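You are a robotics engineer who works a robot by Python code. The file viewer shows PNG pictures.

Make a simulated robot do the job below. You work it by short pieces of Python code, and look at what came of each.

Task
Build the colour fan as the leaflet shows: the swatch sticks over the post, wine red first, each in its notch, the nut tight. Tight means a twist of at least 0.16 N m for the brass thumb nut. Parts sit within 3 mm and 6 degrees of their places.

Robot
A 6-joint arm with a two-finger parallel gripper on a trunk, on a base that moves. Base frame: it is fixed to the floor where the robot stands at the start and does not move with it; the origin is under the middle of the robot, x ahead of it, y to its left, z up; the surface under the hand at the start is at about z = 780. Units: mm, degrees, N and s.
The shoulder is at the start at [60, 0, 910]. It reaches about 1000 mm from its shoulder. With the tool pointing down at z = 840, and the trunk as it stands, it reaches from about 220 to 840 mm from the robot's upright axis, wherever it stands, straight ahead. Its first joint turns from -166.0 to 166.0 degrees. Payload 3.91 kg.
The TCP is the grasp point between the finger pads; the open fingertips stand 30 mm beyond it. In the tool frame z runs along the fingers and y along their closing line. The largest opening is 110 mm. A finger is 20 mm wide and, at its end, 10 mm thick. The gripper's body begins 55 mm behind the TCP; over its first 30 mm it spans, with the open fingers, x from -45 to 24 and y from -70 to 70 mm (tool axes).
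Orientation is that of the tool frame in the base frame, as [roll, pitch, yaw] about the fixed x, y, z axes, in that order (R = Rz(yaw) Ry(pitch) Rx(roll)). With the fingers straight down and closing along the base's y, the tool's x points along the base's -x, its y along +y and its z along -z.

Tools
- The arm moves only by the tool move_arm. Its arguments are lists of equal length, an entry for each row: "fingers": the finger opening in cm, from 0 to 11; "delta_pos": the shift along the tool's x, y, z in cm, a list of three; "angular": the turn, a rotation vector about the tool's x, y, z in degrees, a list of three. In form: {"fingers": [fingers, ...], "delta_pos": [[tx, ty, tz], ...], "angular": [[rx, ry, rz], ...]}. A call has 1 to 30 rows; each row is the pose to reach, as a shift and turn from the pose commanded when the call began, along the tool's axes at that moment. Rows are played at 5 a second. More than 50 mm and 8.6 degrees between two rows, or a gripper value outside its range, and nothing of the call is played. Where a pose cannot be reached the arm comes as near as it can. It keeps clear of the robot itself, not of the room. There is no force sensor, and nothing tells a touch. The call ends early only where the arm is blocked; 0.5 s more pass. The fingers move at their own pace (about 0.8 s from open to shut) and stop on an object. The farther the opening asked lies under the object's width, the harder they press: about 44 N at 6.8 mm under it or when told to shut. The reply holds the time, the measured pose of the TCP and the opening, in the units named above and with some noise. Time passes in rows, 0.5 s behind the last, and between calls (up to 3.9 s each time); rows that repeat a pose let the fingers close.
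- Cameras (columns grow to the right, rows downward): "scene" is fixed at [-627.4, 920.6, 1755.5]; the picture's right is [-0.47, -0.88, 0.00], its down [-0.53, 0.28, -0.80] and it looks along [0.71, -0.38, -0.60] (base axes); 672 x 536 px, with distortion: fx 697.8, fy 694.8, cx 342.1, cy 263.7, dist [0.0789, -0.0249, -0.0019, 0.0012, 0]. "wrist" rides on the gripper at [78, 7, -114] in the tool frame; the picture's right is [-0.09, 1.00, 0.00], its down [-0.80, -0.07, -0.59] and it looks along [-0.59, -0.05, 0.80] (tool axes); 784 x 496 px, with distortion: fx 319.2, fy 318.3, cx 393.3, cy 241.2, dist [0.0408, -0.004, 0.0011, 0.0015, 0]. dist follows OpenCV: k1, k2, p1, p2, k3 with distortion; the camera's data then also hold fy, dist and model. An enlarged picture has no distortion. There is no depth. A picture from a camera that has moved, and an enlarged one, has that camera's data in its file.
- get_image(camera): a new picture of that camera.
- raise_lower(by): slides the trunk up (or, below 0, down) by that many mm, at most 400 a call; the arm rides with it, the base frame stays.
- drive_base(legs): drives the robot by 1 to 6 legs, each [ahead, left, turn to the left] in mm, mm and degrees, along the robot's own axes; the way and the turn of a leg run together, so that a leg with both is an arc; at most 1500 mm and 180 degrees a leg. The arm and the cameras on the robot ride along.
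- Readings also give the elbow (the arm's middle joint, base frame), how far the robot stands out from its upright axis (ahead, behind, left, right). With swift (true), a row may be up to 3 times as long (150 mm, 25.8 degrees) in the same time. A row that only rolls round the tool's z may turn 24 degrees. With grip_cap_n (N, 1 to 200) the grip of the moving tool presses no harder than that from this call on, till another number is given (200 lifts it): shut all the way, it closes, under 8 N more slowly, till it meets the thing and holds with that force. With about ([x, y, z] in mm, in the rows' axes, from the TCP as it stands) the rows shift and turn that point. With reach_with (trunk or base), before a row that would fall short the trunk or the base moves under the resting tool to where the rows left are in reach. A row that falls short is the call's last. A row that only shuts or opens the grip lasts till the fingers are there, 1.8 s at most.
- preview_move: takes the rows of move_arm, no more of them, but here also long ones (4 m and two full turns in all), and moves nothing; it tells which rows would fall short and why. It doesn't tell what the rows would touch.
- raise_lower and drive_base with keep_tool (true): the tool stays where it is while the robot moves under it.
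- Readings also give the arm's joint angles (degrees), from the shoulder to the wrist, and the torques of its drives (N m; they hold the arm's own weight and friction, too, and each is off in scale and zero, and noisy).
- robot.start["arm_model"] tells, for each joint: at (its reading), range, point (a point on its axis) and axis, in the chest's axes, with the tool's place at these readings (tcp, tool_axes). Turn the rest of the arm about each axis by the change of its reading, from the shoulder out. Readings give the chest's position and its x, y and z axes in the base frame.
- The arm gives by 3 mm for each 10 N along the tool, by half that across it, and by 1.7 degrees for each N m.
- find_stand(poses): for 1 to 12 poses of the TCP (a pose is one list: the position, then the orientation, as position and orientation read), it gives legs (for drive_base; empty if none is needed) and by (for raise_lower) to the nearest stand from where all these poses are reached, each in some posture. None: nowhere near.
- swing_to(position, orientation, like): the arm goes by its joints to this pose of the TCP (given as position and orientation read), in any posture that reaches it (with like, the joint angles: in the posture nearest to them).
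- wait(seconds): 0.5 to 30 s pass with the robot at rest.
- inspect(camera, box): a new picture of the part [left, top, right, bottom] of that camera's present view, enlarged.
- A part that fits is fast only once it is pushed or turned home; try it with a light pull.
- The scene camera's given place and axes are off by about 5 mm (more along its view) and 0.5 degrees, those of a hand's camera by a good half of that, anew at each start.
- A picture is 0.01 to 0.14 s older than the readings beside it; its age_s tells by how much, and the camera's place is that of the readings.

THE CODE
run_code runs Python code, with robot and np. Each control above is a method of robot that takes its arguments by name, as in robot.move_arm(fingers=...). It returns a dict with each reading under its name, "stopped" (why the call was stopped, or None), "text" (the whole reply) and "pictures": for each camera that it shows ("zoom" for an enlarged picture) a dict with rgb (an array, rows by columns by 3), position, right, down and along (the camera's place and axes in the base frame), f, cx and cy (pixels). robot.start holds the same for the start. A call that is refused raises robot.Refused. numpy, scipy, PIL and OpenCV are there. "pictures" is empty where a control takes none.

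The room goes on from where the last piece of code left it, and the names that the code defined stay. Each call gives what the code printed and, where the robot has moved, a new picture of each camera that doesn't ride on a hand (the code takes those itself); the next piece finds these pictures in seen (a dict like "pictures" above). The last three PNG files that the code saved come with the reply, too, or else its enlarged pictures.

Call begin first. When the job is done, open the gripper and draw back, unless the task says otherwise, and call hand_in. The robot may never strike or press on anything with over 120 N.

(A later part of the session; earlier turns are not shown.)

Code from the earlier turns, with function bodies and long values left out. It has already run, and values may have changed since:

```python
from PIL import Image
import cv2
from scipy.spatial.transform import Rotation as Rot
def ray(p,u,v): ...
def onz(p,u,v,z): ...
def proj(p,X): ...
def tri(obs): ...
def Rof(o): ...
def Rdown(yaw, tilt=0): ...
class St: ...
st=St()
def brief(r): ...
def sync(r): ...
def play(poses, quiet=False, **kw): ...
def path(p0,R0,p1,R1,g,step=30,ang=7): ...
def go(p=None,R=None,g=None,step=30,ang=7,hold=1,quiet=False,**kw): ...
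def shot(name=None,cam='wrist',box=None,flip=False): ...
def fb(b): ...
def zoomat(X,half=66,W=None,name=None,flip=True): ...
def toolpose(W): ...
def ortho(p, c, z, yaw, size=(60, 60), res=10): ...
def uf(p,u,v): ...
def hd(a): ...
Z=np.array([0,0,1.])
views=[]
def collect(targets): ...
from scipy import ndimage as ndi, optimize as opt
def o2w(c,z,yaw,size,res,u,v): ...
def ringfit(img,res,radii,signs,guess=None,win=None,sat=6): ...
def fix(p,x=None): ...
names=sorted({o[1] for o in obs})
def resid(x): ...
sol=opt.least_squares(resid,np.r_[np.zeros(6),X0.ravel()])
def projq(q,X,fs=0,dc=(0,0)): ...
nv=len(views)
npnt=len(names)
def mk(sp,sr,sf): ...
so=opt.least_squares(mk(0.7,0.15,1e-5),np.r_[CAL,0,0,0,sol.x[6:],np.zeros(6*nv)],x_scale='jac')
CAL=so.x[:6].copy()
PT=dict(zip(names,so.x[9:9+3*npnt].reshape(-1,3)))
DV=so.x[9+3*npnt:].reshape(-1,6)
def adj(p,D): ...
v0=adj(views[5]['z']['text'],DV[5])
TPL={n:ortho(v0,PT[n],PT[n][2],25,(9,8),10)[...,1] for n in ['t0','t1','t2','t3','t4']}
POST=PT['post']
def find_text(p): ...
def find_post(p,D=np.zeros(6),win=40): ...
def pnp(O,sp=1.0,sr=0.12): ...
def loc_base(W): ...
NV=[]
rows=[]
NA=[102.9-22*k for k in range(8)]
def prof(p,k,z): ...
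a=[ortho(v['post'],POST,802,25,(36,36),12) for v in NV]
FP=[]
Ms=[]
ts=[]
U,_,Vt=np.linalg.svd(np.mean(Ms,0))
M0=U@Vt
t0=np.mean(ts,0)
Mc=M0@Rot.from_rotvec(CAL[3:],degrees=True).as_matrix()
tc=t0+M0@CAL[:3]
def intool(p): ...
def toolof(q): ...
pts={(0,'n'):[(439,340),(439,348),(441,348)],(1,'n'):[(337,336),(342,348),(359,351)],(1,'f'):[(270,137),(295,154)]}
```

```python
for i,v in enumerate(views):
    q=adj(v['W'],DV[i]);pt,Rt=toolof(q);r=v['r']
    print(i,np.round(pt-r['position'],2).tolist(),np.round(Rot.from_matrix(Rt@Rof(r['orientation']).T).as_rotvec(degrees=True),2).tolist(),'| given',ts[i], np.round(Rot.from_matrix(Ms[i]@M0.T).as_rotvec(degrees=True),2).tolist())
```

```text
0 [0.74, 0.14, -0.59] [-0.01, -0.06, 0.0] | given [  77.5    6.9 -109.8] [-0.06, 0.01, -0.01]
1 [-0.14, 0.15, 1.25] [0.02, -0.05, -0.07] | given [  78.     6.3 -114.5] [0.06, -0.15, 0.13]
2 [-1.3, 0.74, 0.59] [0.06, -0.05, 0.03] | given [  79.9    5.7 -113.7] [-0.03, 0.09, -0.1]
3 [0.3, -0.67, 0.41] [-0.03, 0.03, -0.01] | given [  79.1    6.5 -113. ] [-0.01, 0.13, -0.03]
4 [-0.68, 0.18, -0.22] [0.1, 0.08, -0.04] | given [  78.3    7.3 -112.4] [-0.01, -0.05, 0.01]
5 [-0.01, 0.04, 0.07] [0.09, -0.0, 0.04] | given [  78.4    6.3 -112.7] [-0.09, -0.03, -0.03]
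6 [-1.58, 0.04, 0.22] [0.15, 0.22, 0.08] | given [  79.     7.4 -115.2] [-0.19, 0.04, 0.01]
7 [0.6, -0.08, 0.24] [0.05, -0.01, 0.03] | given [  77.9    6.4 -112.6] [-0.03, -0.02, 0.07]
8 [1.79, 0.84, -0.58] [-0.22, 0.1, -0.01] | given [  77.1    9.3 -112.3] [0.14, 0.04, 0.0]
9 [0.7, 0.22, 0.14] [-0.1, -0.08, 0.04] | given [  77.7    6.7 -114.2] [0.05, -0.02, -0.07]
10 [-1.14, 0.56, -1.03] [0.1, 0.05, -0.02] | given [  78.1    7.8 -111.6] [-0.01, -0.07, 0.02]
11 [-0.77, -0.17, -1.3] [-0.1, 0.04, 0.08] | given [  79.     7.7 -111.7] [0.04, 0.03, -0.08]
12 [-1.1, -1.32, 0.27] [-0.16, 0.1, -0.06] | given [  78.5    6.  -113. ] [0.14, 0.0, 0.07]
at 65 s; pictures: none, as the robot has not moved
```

```python
cm=[]
for cen,L in [((425,50),[(23.6,900,30,0),(-30,900,30,0),(-70,930,20,0),(65,900,30,0),(105,930,20,0),(23.6,980,-20,0),(23.6,900,-40,25)]),((470,-120),[(23.6,890,40,0),(-25,910,30,0),(75,910,30,0)]),((402,140),[(95,890,50,0),(25,890,50,0),(-45,890,50,0)])]:
    for yaw,z,off,tilt in L: cm.append((np.array([*cen,0.])+hd(yaw)*off+Z*z,Rdown(yaw,tilt)))
dd=[]
for i,v in enumerate(views):
    pt,Rt=toolof(adj(v['W'],DV[i]));dd.append(np.r_[pt-cm[i][0],Rot.from_matrix(Rt@cm[i][1].T).as_rotvec(degrees=True)])
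dd=np.array(dd);print(np.round(dd.mean(0),2).tolist(),np.round(dd.std(0),2).tolist())
OFF=dd.mean(0)[:3];ROFF=Rot.from_rotvec(dd.mean(0)[3:],degrees=True).as_matrix()
def fromcmd(p):
    R=ROFF@st.R;q=dict(p);q['position']=st.p+OFF+R@tc;q['right'],q['down'],q['along']=(R@Mc).T;q['fixed']=True;return q
def gt(p=None,R=None,**kw): # go to a true pose
    return go(None if p is None else np.array(p,float)-OFF,None if R is None else ROFF.T@R,**kw)
def zc(X,W,half=66):
    z=zoomat(X,half,W)
    return None if z is None else fromcmd(z)
def find_eye(q,X,win=30,yaw=25):
    im=ortho(q,X,X[2],yaw,(22,22),15)
    x,sc=ringfit(im,15,[2.85,6.1],[1,-1],guess=(165,165),win=win)
    Y=o2w(X,X[2],yaw,(22,22),15,x[0],x[1])
    im=im.copy()
    for r_ in (2.85,6.1): cv2.circle(im,(int(x[0]*16),int(x[1]*16)),int(r_*x[2]*240),(255,0,0),1,cv2.LINE_AA,4)
    return Y,x[2],sc,im
def stick_centre(q,E,yaw,r0):
    c=E+hd(yaw)*r0
    im=ortho(q,c,E[2],yaw,(16,6),20).astype(float).mean(0)
    d=np.linalg.norm(ndi.gaussian_filter1d(im,1.2,axis=0,order=1),axis=1)
    a=d[30:130].argmax()+30;b=d[190:290].argmax()+190
    return o2w(c,E[2],yaw,(16,6),20,(a+b)/2,60),(b-a)/20
order=[5,2,7,0,3,6,1,4];cn=['wine','pink','orange','yellow','green','blue','purple','brown']
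rack_left=set(range(8));RG=60;SY=27.0
def look_stick(j,name='a.png'):
    W=fromcmd(shot());O=[];ims=[]
    for k in sorted(rack_left):
        if abs(k-j)<=2:
            q=zc(PT[f'e{k}'],W);Y,s_,sc,im=find_eye(q,PT[f'e{k}'])
            if sc>0.85: O.append((PT[f'e{k}'],q,*proj(q,Y)[0]))
            if k==j: Yj=Y;sj=s_;qj=q
    D,rms=pnp(O,0.5,0.06)
    E=PT[f'e{j}'];q=adj(zc(E+hd(SY)*55,W,80),D)
    C,wd=stick_centre(q,E,SY,68);yaw=np.degrees(np.arctan2(*(C-E)[1::-1]))
    print('D',np.round(D,2).tolist(),'rms',round(rms,3),'n',len(O),'scale',round(sj,3),'yaw',round(yaw,2),'width',wd)
    if name: Image.fromarray(np.vstack([W['rgb'][:260][::-1,::-1],q['rgb'][::-1,::-1]])).save(name)
    return D,yaw
j=order[0];E=PT[f'e{j}']
gt(np.r_[(E+hd(SY)*RG)[:2],880],Rdown(SY),g=1.8)
gt(np.r_[(E+hd(SY)*RG)[:2],838],Rdown(SY),step=12,hold=3)
D,yaw=look_stick(j)
```

```text
[-1.73, -0.95, -0.71, -0.0, 0.09, 0.05] [0.5, 0.4, 0.47, 0.12, 0.14, 0.12]
t 67.3 p [555.7, -154.2, 879.4] o [-180.0, 0.3, -152.9] w 17.6 stop None | cmd [ 557.2 -151.6  880.7]
t 68.8 p [555.3, -152.2, 836.8] o [179.9, 0.2, -152.9] w 17.6 stop None | cmd [ 557.2 -151.6  838.7]
D [0.04, 0.04, 0.18, 0.03, 0.01, 0.01] rms 0.027 n 5 scale 1.004 yaw 26.94 width 8.05
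at 69 s; pictures: scene, a.png
```

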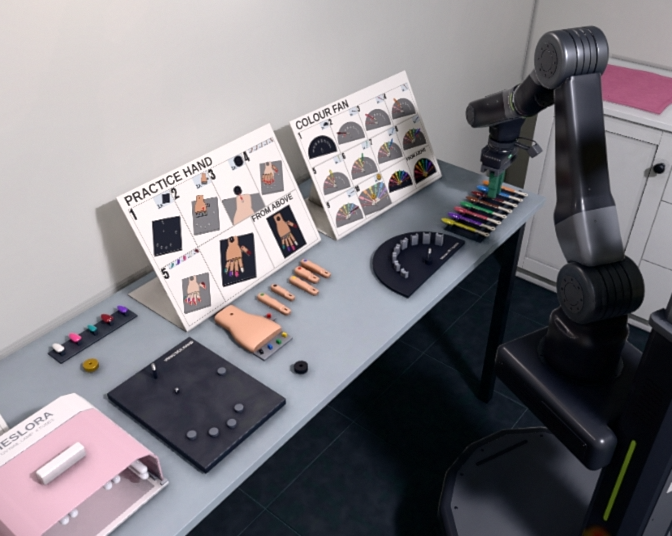

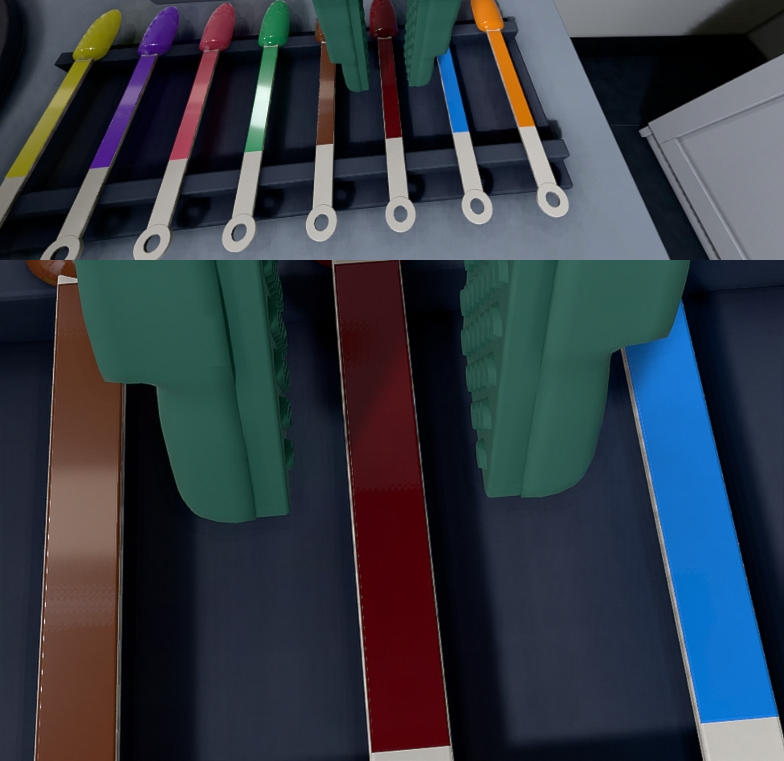

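```python
DEPTH=3.8;TIP=30.3
def grasp(j,D,yaw):
    E=PT[f'e{j}']
    P=E+hd(yaw)*RG+Z*(TIP-DEPTH)-D[:3]
    gt(P,Rdown(yaw),step=5,hold=2)
    r=go(g=0,hold=6,grip_cap_n=20)
    return r
def eye_in_tool(z0=TIP-DEPTH,name=None):
    W=intool(shot());X=np.array([RG,0,z0]);q=intool(zoomat(X,66,W))
    # tool frame has z down: mirror it to use the ortho tools
    F=np.diag([-1.,1,-1]);m=dict(q)
    for k in('position','right','down','along'): m[k]=F@q[k]
    Y,s_,sc,im=find_eye(m,F@X,win=45,yaw=0)
    Y=m['position']+(Y-m['position'])/(s_/SREF)
    return F@Y,s_,sc,im,m
SREF=1.003
grasp(j,D,yaw)
print(eye_in_tool()[:3])
go(st.p+Z*15,step=4,hold=2)
Et,s_,sc,im,m=eye_in_tool();print(Et,s_,sc)
W=fromcmd(shot());q=zc(E+hd(SY)*55+Z*15,W,80)
Image.fromarray(np.vstack([W['rgb'][:260][::-1,::-1],q['rgb'][::-1,::-1]])).save('a.png')
shot('b.png','scene',[465,165,535,221])
```

```text
t 70.1 p [555.0, -153.0, 822.1] o [179.9, 0.2, -152.9] w 17.6 stop None | cmd [ 557.2 -151.7  822.8]
t 72.5 p [555.1, -153.3, 821.5] o [179.8, 0.1, -153.0] w 6.9 stop None | cmd [ 557.2 -151.7  822.8]
(array([60.1,  0.3, 25.1]), np.float64(1.0132697709164271), np.float64(0.9880267554369229))
t 73.9 p [555.7, -152.4, 836.7] o [179.8, 0.1, -153.0] w 6.9 stop None | cmd [ 557.2 -151.7  837.8]
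[60.1  0.2 25.2] 1.012450386020492 0.9917632068290527
at 74 s; pictures: scene, a.png, b.png
```

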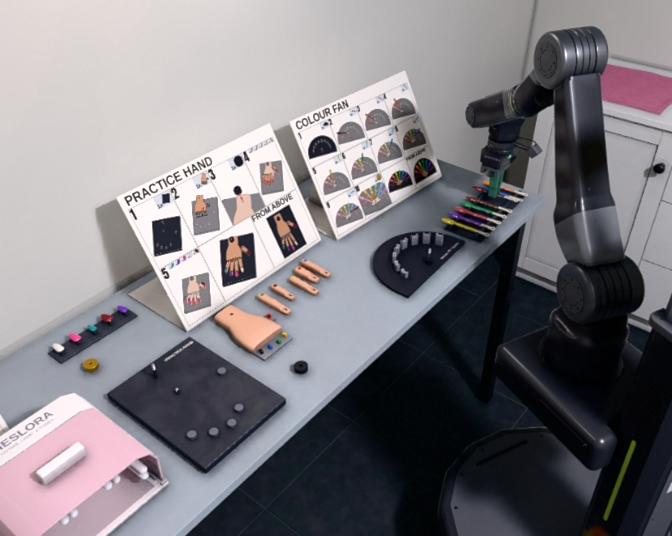

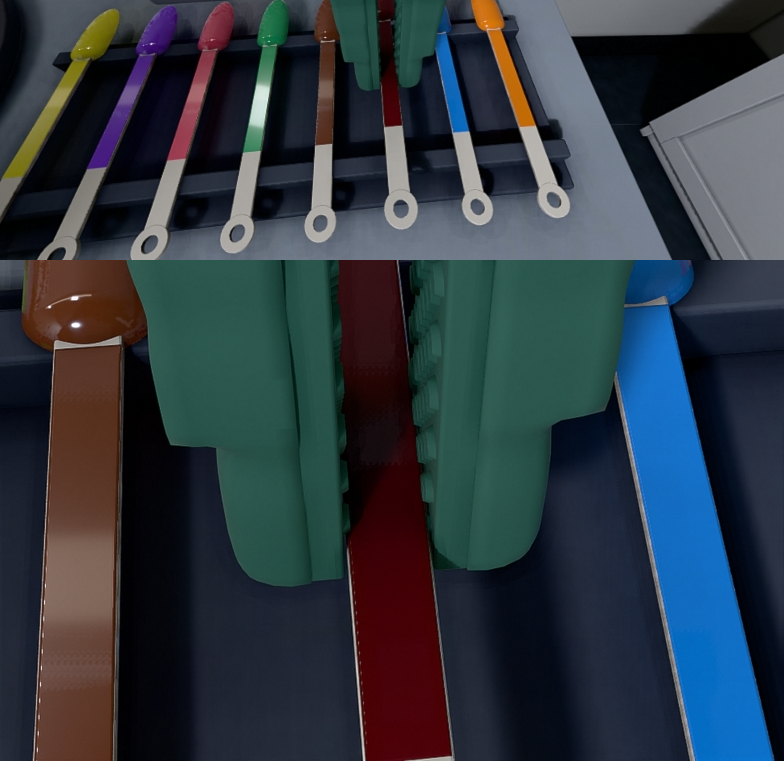

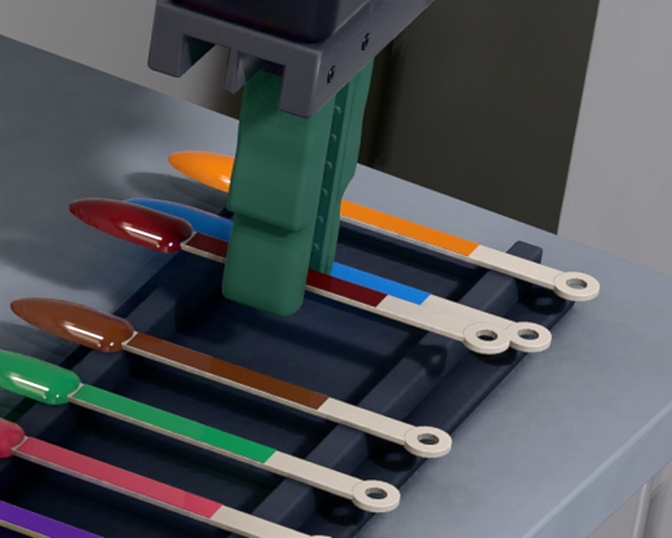

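```python
def hover(k,Et,gap=4):
    R=Rdown(NA[k]-np.degrees(np.arctan2(Et[1],Et[0]))*-1*0)
    P=POST+Z*(gap+2)-R@np.array([Et[0],Et[1],TIP-DEPTH])
    go(np.r_[st.p[:2],885],step=12,quiet=True,hold=0)
    gt(np.r_[P[:2],885],R,step=25,ang=6,quiet=True)
    gt(P,R,step=8,hold=3)
def measure(k,name='a.png',wide=True):
    Et,s_,sc,im,m=eye_in_tool()
    W=fromcmd(shot());q=zc(POST,W)
    R=ROFF@st.R;Ew=st.p+OFF+R@Et
    o,sp,im2=find_post(q,win=24)
    Pw=onz(q,o[2],o[3],POST[2])
    err=Ew-Pw
    print('Et',Et,round(sc,2),'post seen',np.round(Pw-POST,2).tolist(),round(sp,2),'eye-post',np.round(err,2).tolist())
    # notch offset from its outer walls
    zf=801.3+2.03*k;N=POST+hd(NA[k])*78;N[2]=zf
    qn=zc(N,W,66)
    im3=ortho(qn,N+(Pw-POST),zf,NA[k],(32,32),10).copy();cv2.line(im3,(160,0),(160,320),(255,255,0),1)
    top=np.hstack([im2,im3,np.zeros((320,144,3),'u1')])
    if name: Image.fromarray(np.vstack([W['rgb'][:260][::-1,::-1],top,qn['rgb'][::-1,::-1]])).save(name)
    return err,sp,Et,Pw
rack_left.discard(j)
hover(0,Et)
err,sp,Et,Pw=measure(0)
shot('b.png','scene',[380,215,460,279])
```

```text
t 80.7 p [392.3, 202.8, 861.7] o [-180.0, -0.2, -77.2] w 6.9 stop None | cmd [394.5 204.3 862.3]
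Et [60.2  0.2 24.4] 0.94 post seen [0.75, 0.72, 0.0] 0.97 eye-post [-0.73, -0.79, 8.06]
at 81 s; pictures: scene, a.png, b.png
```

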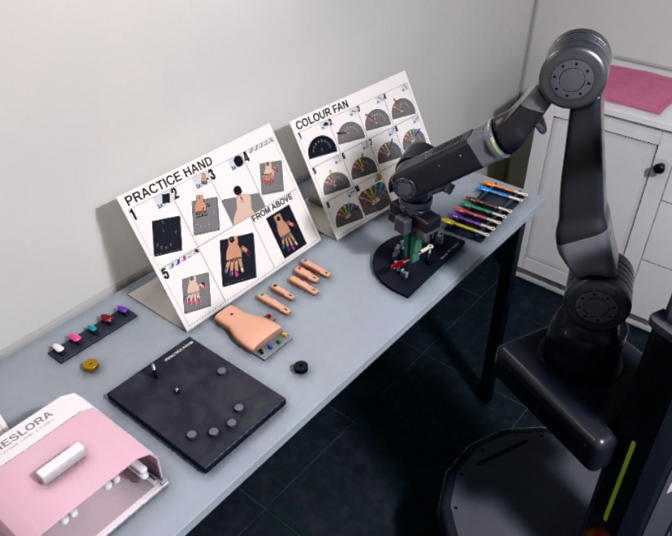

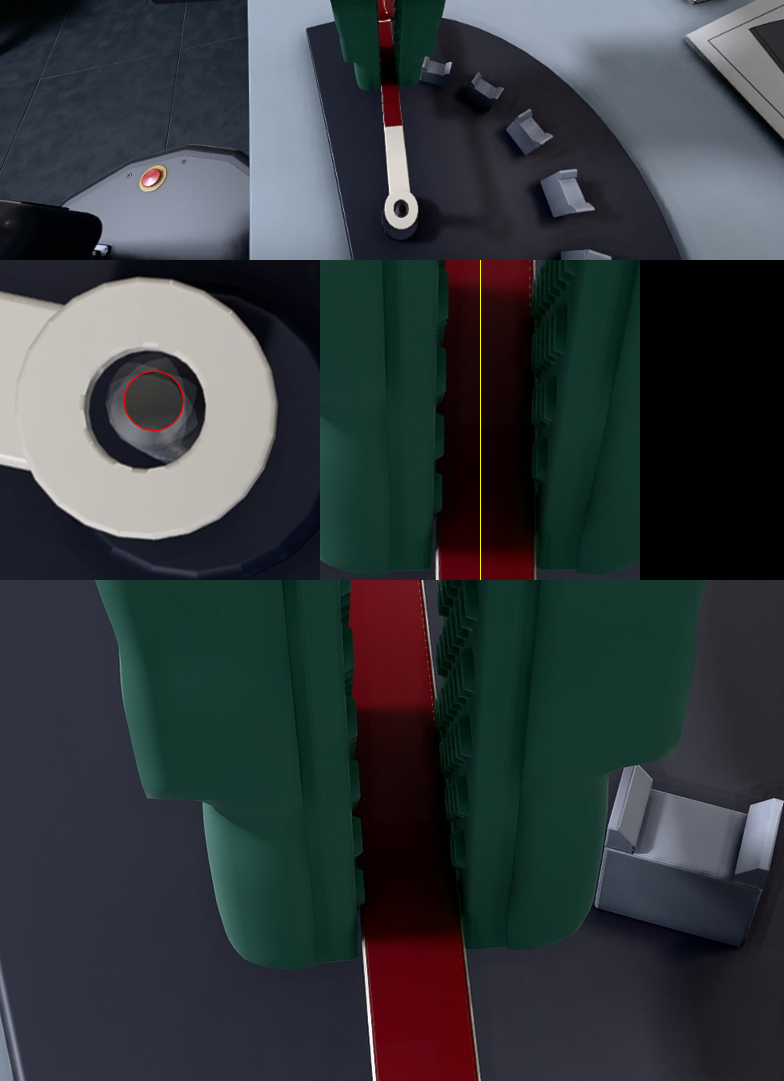

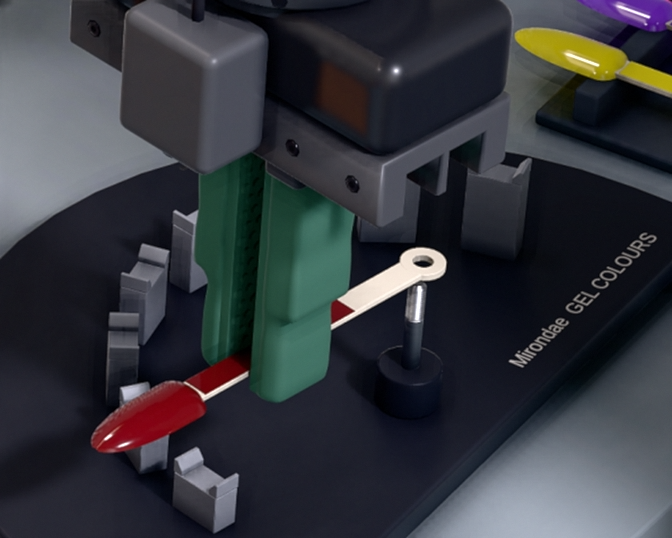

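```python
go(st.p-np.r_[err[:2],0]-Z*3,step=2,hold=3)
err,sp,Et,Pw=measure(0)
shot('b.png','scene',[380,215,460,279])
```

```text
t 81.8 p [393.0, 203.0, 858.8] o [-179.9, -0.2, -77.2] w 6.9 stop None | cmd [395.3 205.1 859.3]
Et [60.1  0.2 24.9] 0.94 post seen [0.82, 0.54, 0.0] 0.93 eye-post [-0.03, 0.26, 4.61]
at 82 s; pictures: scene, a.png, b.png
```

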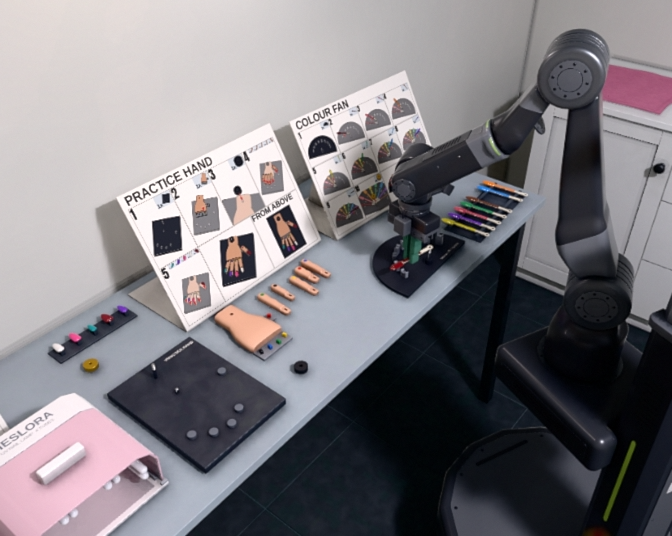

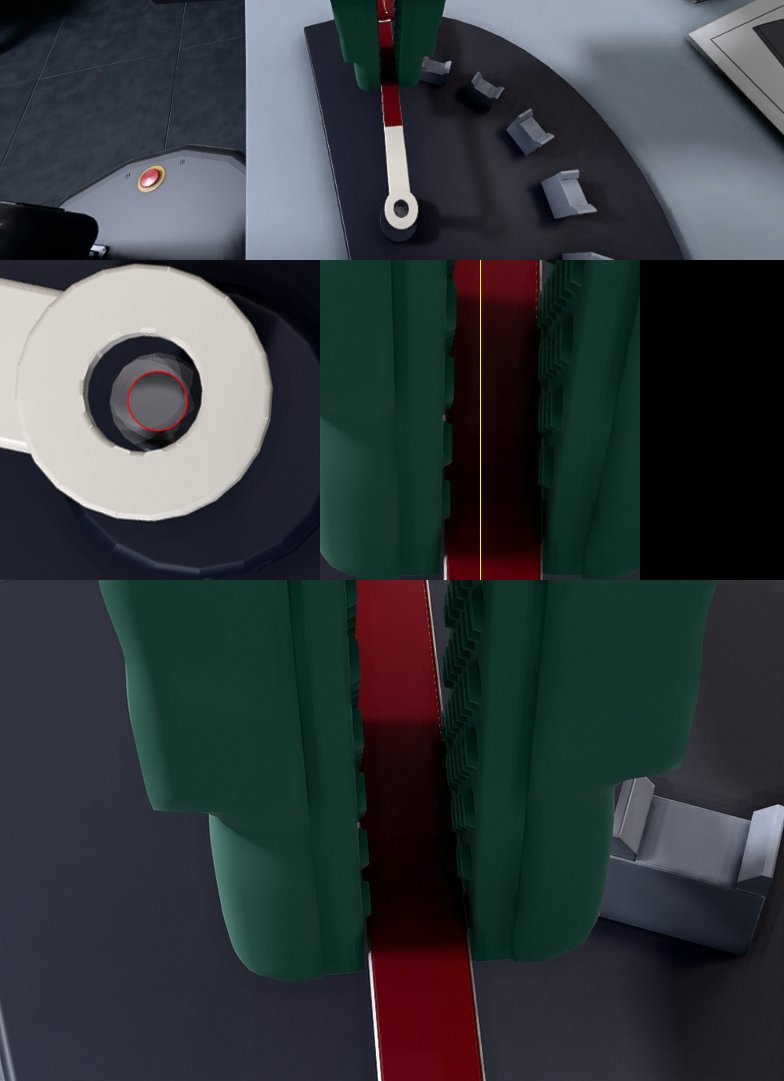

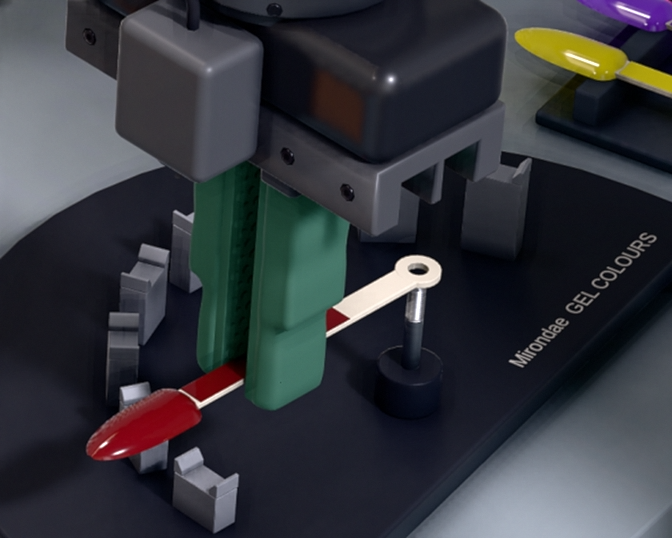

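```python
go(st.p-np.r_[err[:2],0],hold=1,quiet=True)
go(st.p-Z*12,step=1.5,hold=2)
Et,s_,sc,im,m=eye_in_tool();print(Et,sc)
W=fromcmd(shot());q=zc(POST,W)
Image.fromarray(np.vstack([W['rgb'][:260][::-1,::-1],q['rgb'][::-1,::-1]])).save('a.png')
shot('b.png','scene',[380,215,460,279])
```

```text
t 84.4 p [394.0, 202.5, 848.5] o [-179.9, -0.2, -77.2] w 6.9 stop None | cmd [395.3 204.8 847.3]
[60.2  0.3 21.7] 0.8027484794056141
at 84 s; pictures: scene, a.png, b.png
```

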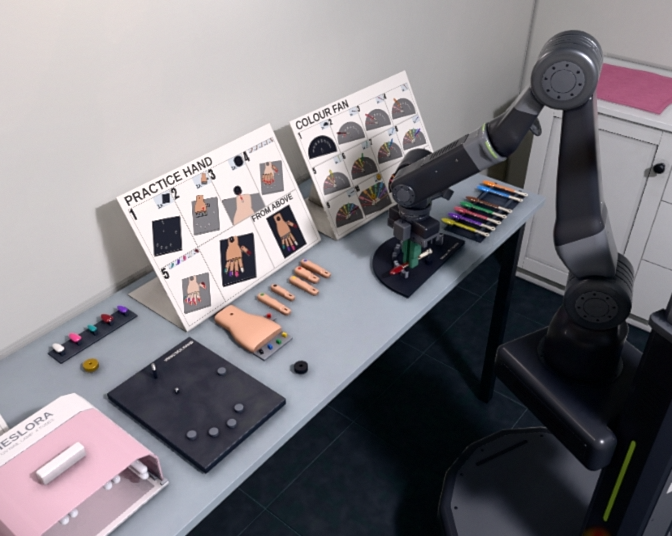

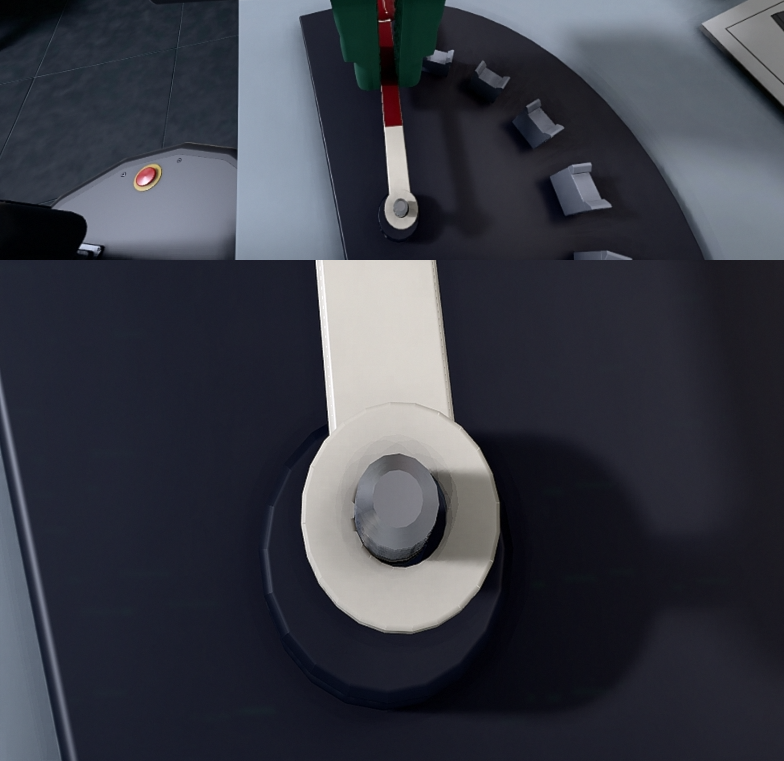

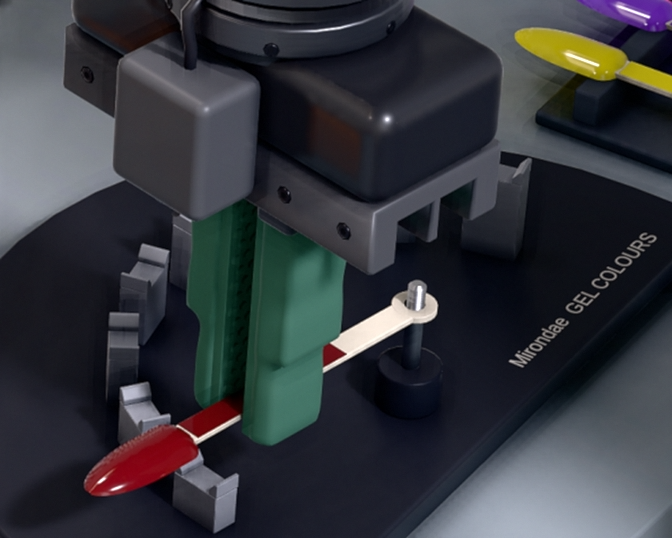

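```python
def seat_z(k): return 801.3+2.03*k+2+(TIP-DEPTH)+0.9-OFF[2]
def view(k,box=[380,215,460,279]):
    W=fromcmd(shot());q=zc(POST-Z*15,W)
    Image.fromarray(np.vstack([W['rgb'][:260][::-1,::-1],q['rgb'][::-1,::-1]])).save('a.png')
    shot('b.png','scene',box)
go(np.r_[st.p[:2],seat_z(0)],step=1.5,hold=2)
view(0)
```

```text
t 87.1 p [393.5, 203.8, 831.2] o [-180.0, -0.2, -77.2] w 6.9 stop None | cmd [395.3 204.8 831.4]
at 87 s; pictures: scene, a.png, b.png
```

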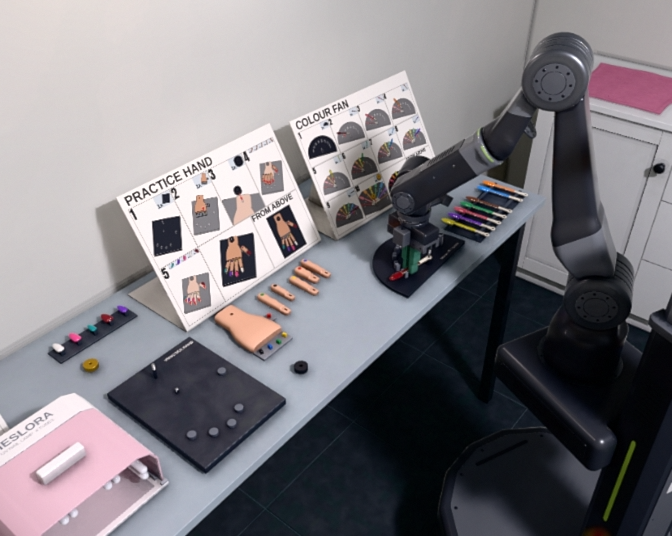

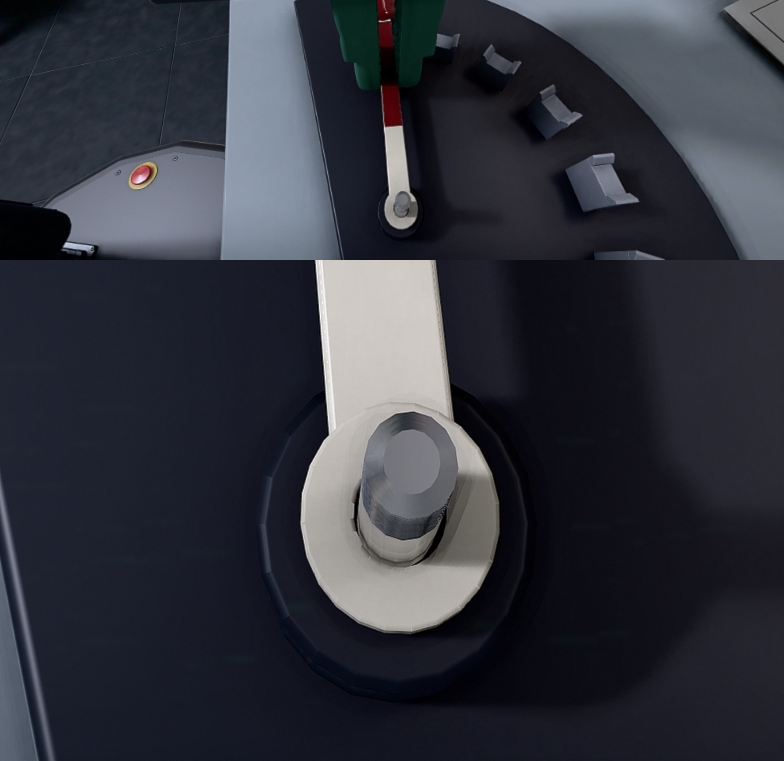

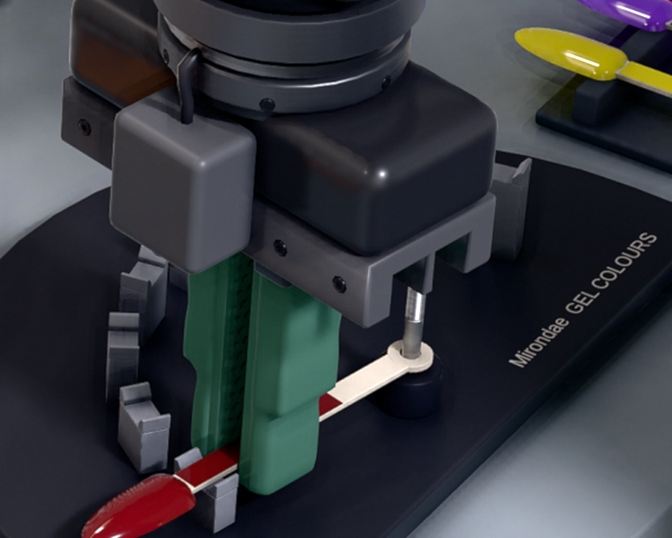

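```python
def release():
    go(g=1.2,hold=3)
    go(st.p+Z*10,step=3,hold=0,quiet=True)
    go(np.r_[st.p[:2],880],step=15,hold=1)
release()
view(0)
```

```text
t 88.3 p [393.7, 203.9, 831.3] o [-179.8, 0.1, -77.2] w 12.2 stop None | cmd [395.3 204.8 831.4]
t 90.6 p [393.2, 203.3, 879.8] o [-179.8, 0.1, -77.2] w 12.2 stop None | cmd [395.3 204.8 880. ]
at 91 s; pictures: scene, a.png, b.png
```

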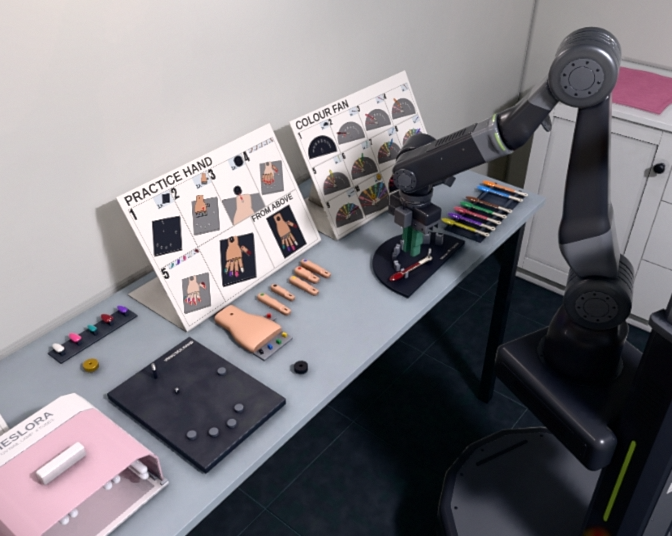

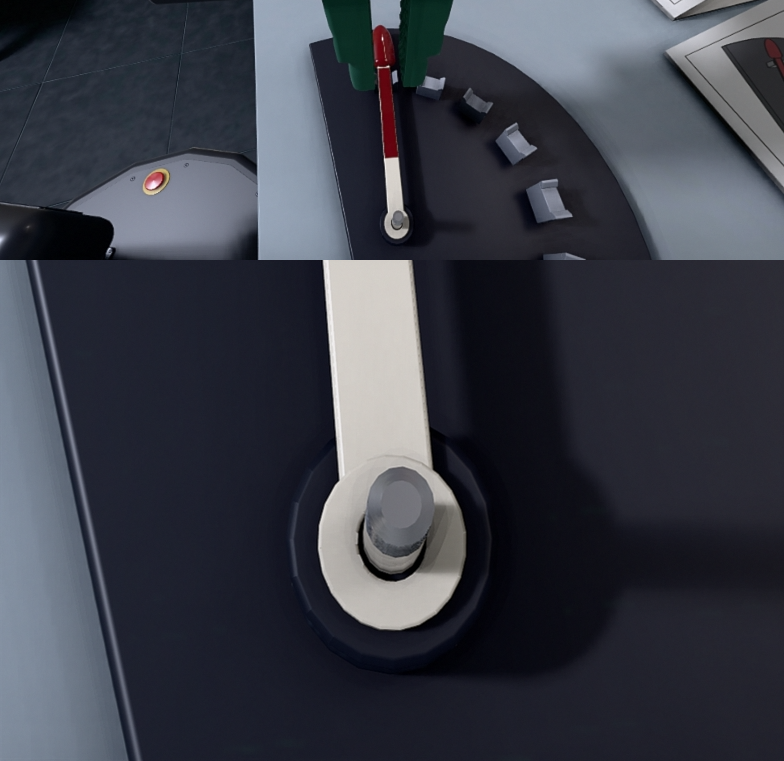

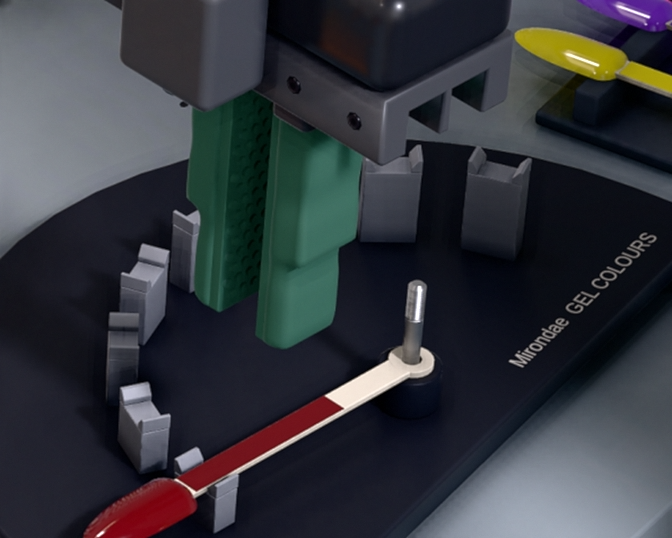

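```python
def pick(k):
    j=order[k];E=PT[f'e{j}']
    gt(np.r_[(E+hd(SY)*RG)[:2],880],Rdown(SY),g=1.8,quiet=True,hold=0)
    gt(np.r_[(E+hd(SY)*RG)[:2],838],Rdown(SY),step=12,hold=3,quiet=True)
    D,yaw=look_stick(j,'c.png')
    assert np.abs(D[:3]).max()<2 and abs(yaw-27)<1.5
    r=grasp(j,D,yaw); assert 5.5<r['gripper_width']<8.6
    go(st.p+Z*15,step=4,hold=2,quiet=True)
    Et,s_,sc,im,m=eye_in_tool();print(cn[k],Et,round(sc,2))
    assert sc>0.85 and abs(Et[2]-25.5)<2.5
    rack_left.discard(j)
    return Et
def align(k,Et):
    hover(k,Et)
    err,sp,_,Pw=measure(k);assert sp>0.6 and np.linalg.norm(err[:2])<2
    go(st.p-np.r_[err[:2],0]-Z*3,step=2,hold=3,quiet=True)
    err,sp,_,Pw=measure(k)
    return err,sp
Et=pick(1)
err,sp=align(1,Et)
shot('b.png','scene',[380,220,460,284])
```

```text
D [-0.25, 0.71, -0.5, 0.06, 0.03, 0.06] rms 0.018 n 5 scale 1.005 yaw 26.94 width 8.05
t 96.6 p [512.6, -67.5, 822.7] o [179.8, 0.3, -153.0] w 18.1 stop None | cmd [513.8 -66.5 823.7]
t 99.0 p [513.0, -67.2, 822.9] o [179.7, 0.0, -152.9] w 7.2 stop None | cmd [513.8 -66.5 823.7]
pink [60.   0.2 25.5] 0.96
t 106.4 p [416.8, 203.1, 862.7] o [180.0, 0.2, -99.3] w 7.2 stop None | cmd [417.4 204.9 862.3]
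Et [59.8  0.2 26.3] 0.88 post seen [0.01, 0.44, 0.0] 0.9 eye-post [0.02, -0.25, 6.18]
Et [59.8  0.2 26.4] 0.87 post seen [0.29, 0.27, 0.0] 0.93 eye-post [-0.27, 0.18, 3.09]
at 108 s; pictures: scene, c.png, a.png, b.png
```

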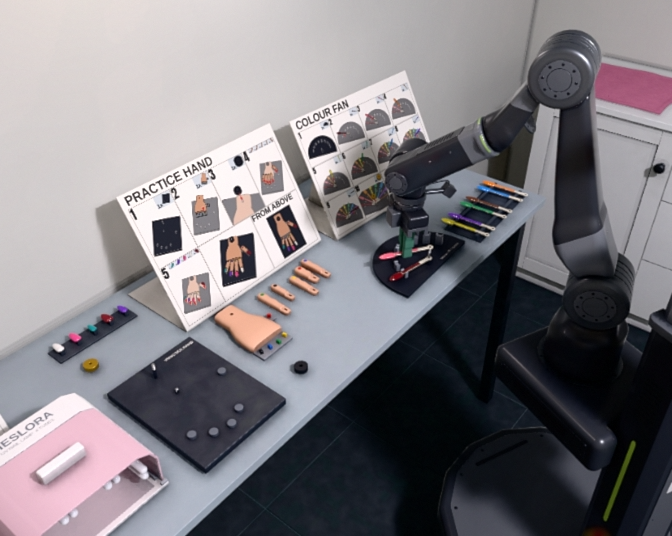

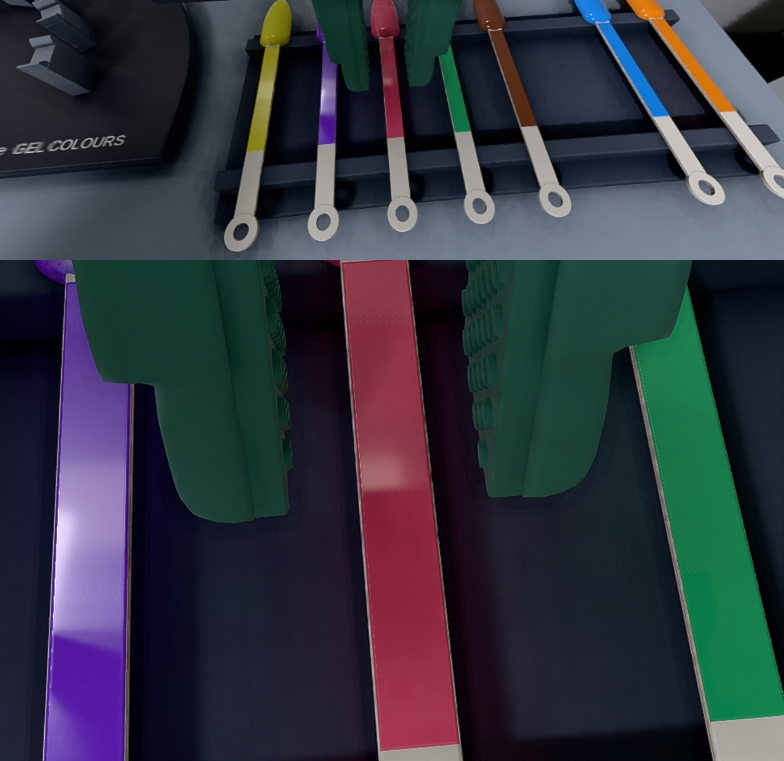

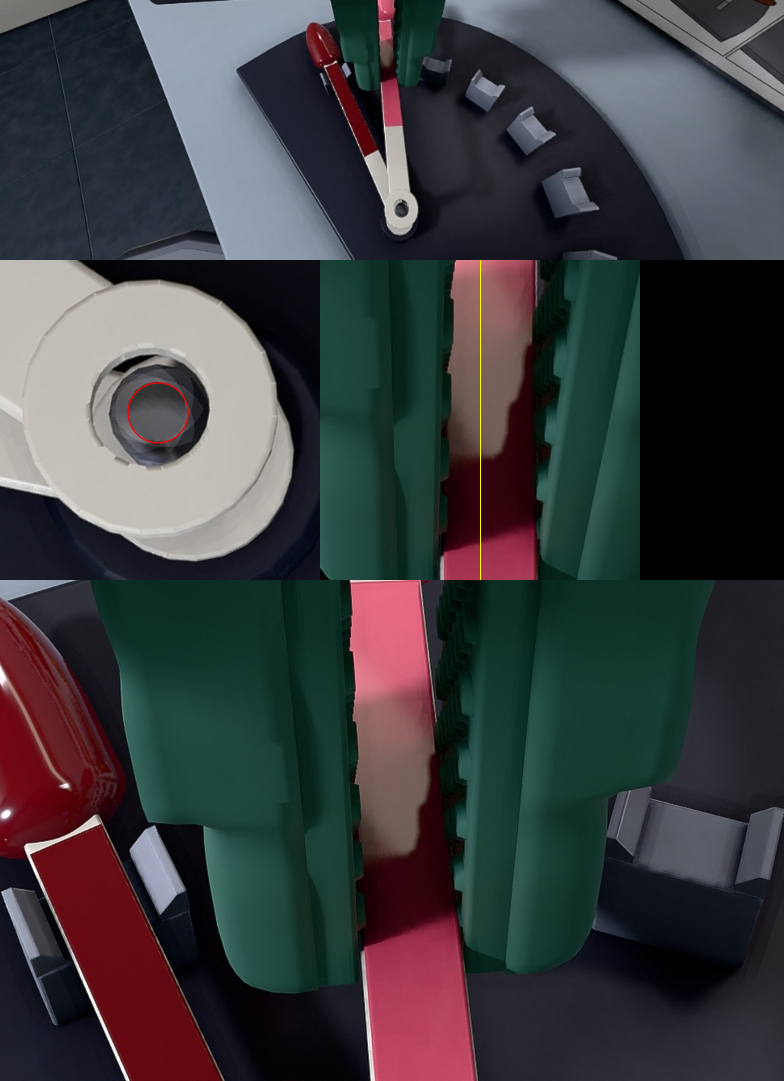

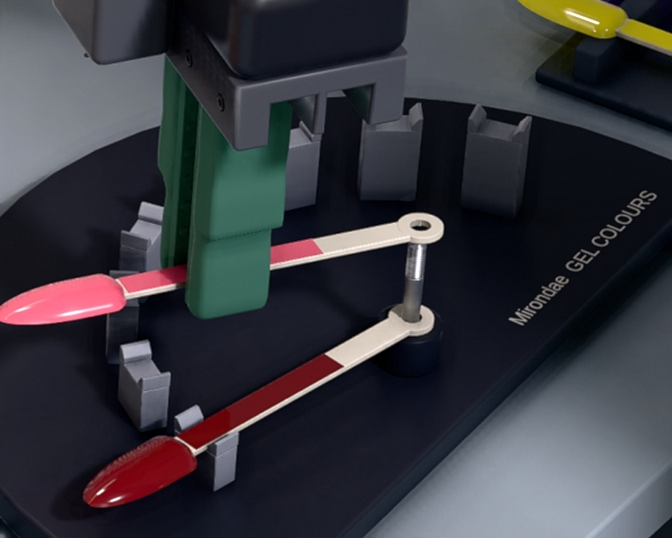

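```python
def eye_px():
    Et,s_,sc,im,m=eye_in_tool()
    return (Et[:2]-tc[:2])/(Et[2]-tc[2])*138,sc
def insert(k,err):
    e0,_=eye_px()
    go(st.p-np.r_[err[:2],0]*0.7,hold=1,quiet=True)
    go(st.p-Z*8,step=1.5,hold=1,quiet=True)
    e1,sc=eye_px();print('eye shift',np.round(e1-e0,2).tolist(),round(sc,2))
    assert np.linalg.norm(e1-e0)<0.4
    go(np.r_[st.p[:2],seat_z(k)],step=1.5,hold=2)
    e1,sc=eye_px();print('eye shift',np.round(e1-e0,2).tolist(),round(sc,2))
insert(1,err)
view(1,[380,220,460,284])
```

```text
eye shift [0.03, 0.03] 0.64
t 112.5 p [416.5, 202.0, 834.1] o [180.0, 0.2, -99.2] w 7.2 stop None | cmd [417.6 205.  833.4]
eye shift [0.1, -0.2] 0.68
at 113 s; pictures: scene, a.png, b.png
```

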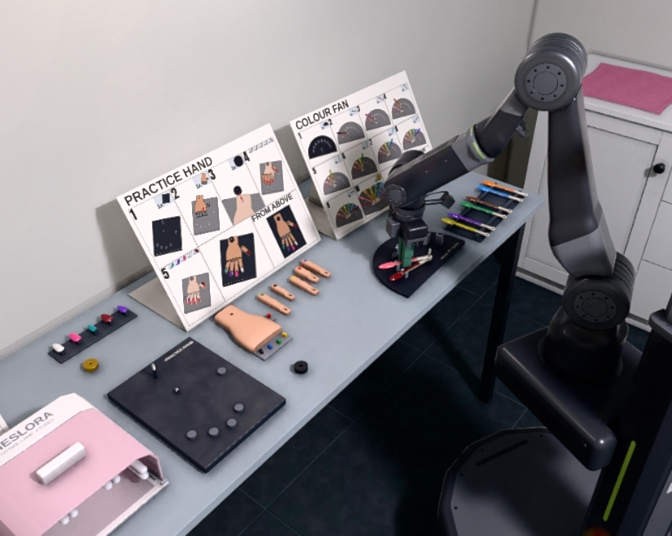

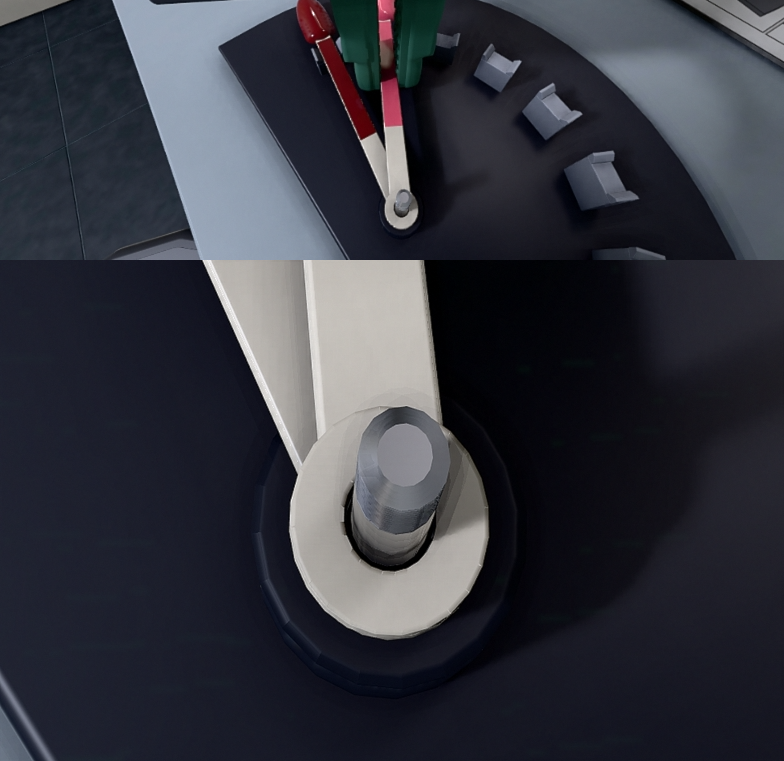

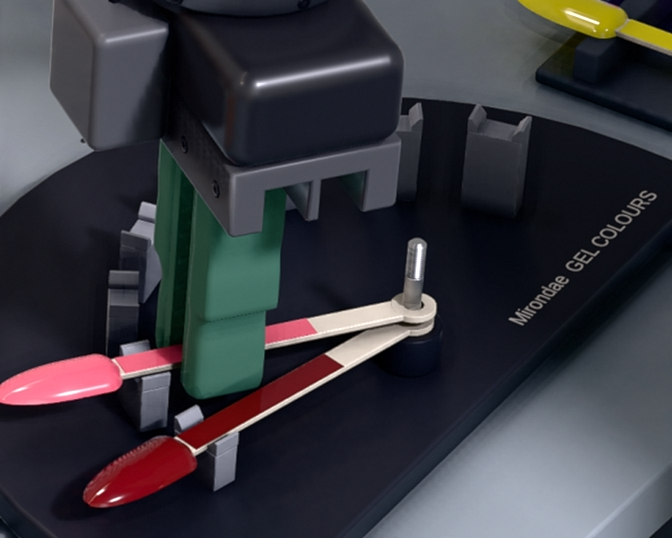

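```python
go(st.p-Z*0.7,hold=1,quiet=True)
release()
shot('d.png','scene',[375,225,455,289])
Et=pick(2)
err,sp=align(2,Et)
shot('b.png','scene',[375,220,455,284])
```

```text
t 114.5 p [416.0, 201.5, 833.4] o [180.0, 0.1, -99.2] w 13.6 stop None | cmd [417.6 205.  832.7]
t 117.0 p [416.6, 203.5, 881.0] o [180.0, 0.1, -99.2] w 11.6 stop None | cmd [417.6 205.  880. ]
D [1.33, -1.09, 0.75, -0.04, -0.05, -0.0] rms 0.018 n 2 scale 1.006 yaw 26.96 width 8.1
t 124.0 p [582.9, -209.8, 821.5] o [179.8, 0.3, -153.1] w 17.8 stop None | cmd [ 585.2 -208.1  821.8]
t 126.4 p [583.0, -209.8, 821.0] o [179.7, 0.2, -153.1] w 7.2 stop None | cmd [ 585.2 -208.1  821.8]
orange [60.2  0.3 24. ] 0.99
t 135.2 p [436.7, 194.8, 862.3] o [179.9, -0.1, -121.3] w 7.2 stop None | cmd [439.1 197.  862.3]
Et [60.1  0.2 24.5] 0.92 post seen [-0.73, 0.9, 0.0] 0.86 eye-post [0.87, -0.86, 8.05]
Et [60.1  0.2 24.5] 0.91 post seen [-1.1, 0.4, 0.0] 0.92 eye-post [0.36, 0.51, 5.04]
at 136 s; pictures: scene, c.png, a.png, b.png
```

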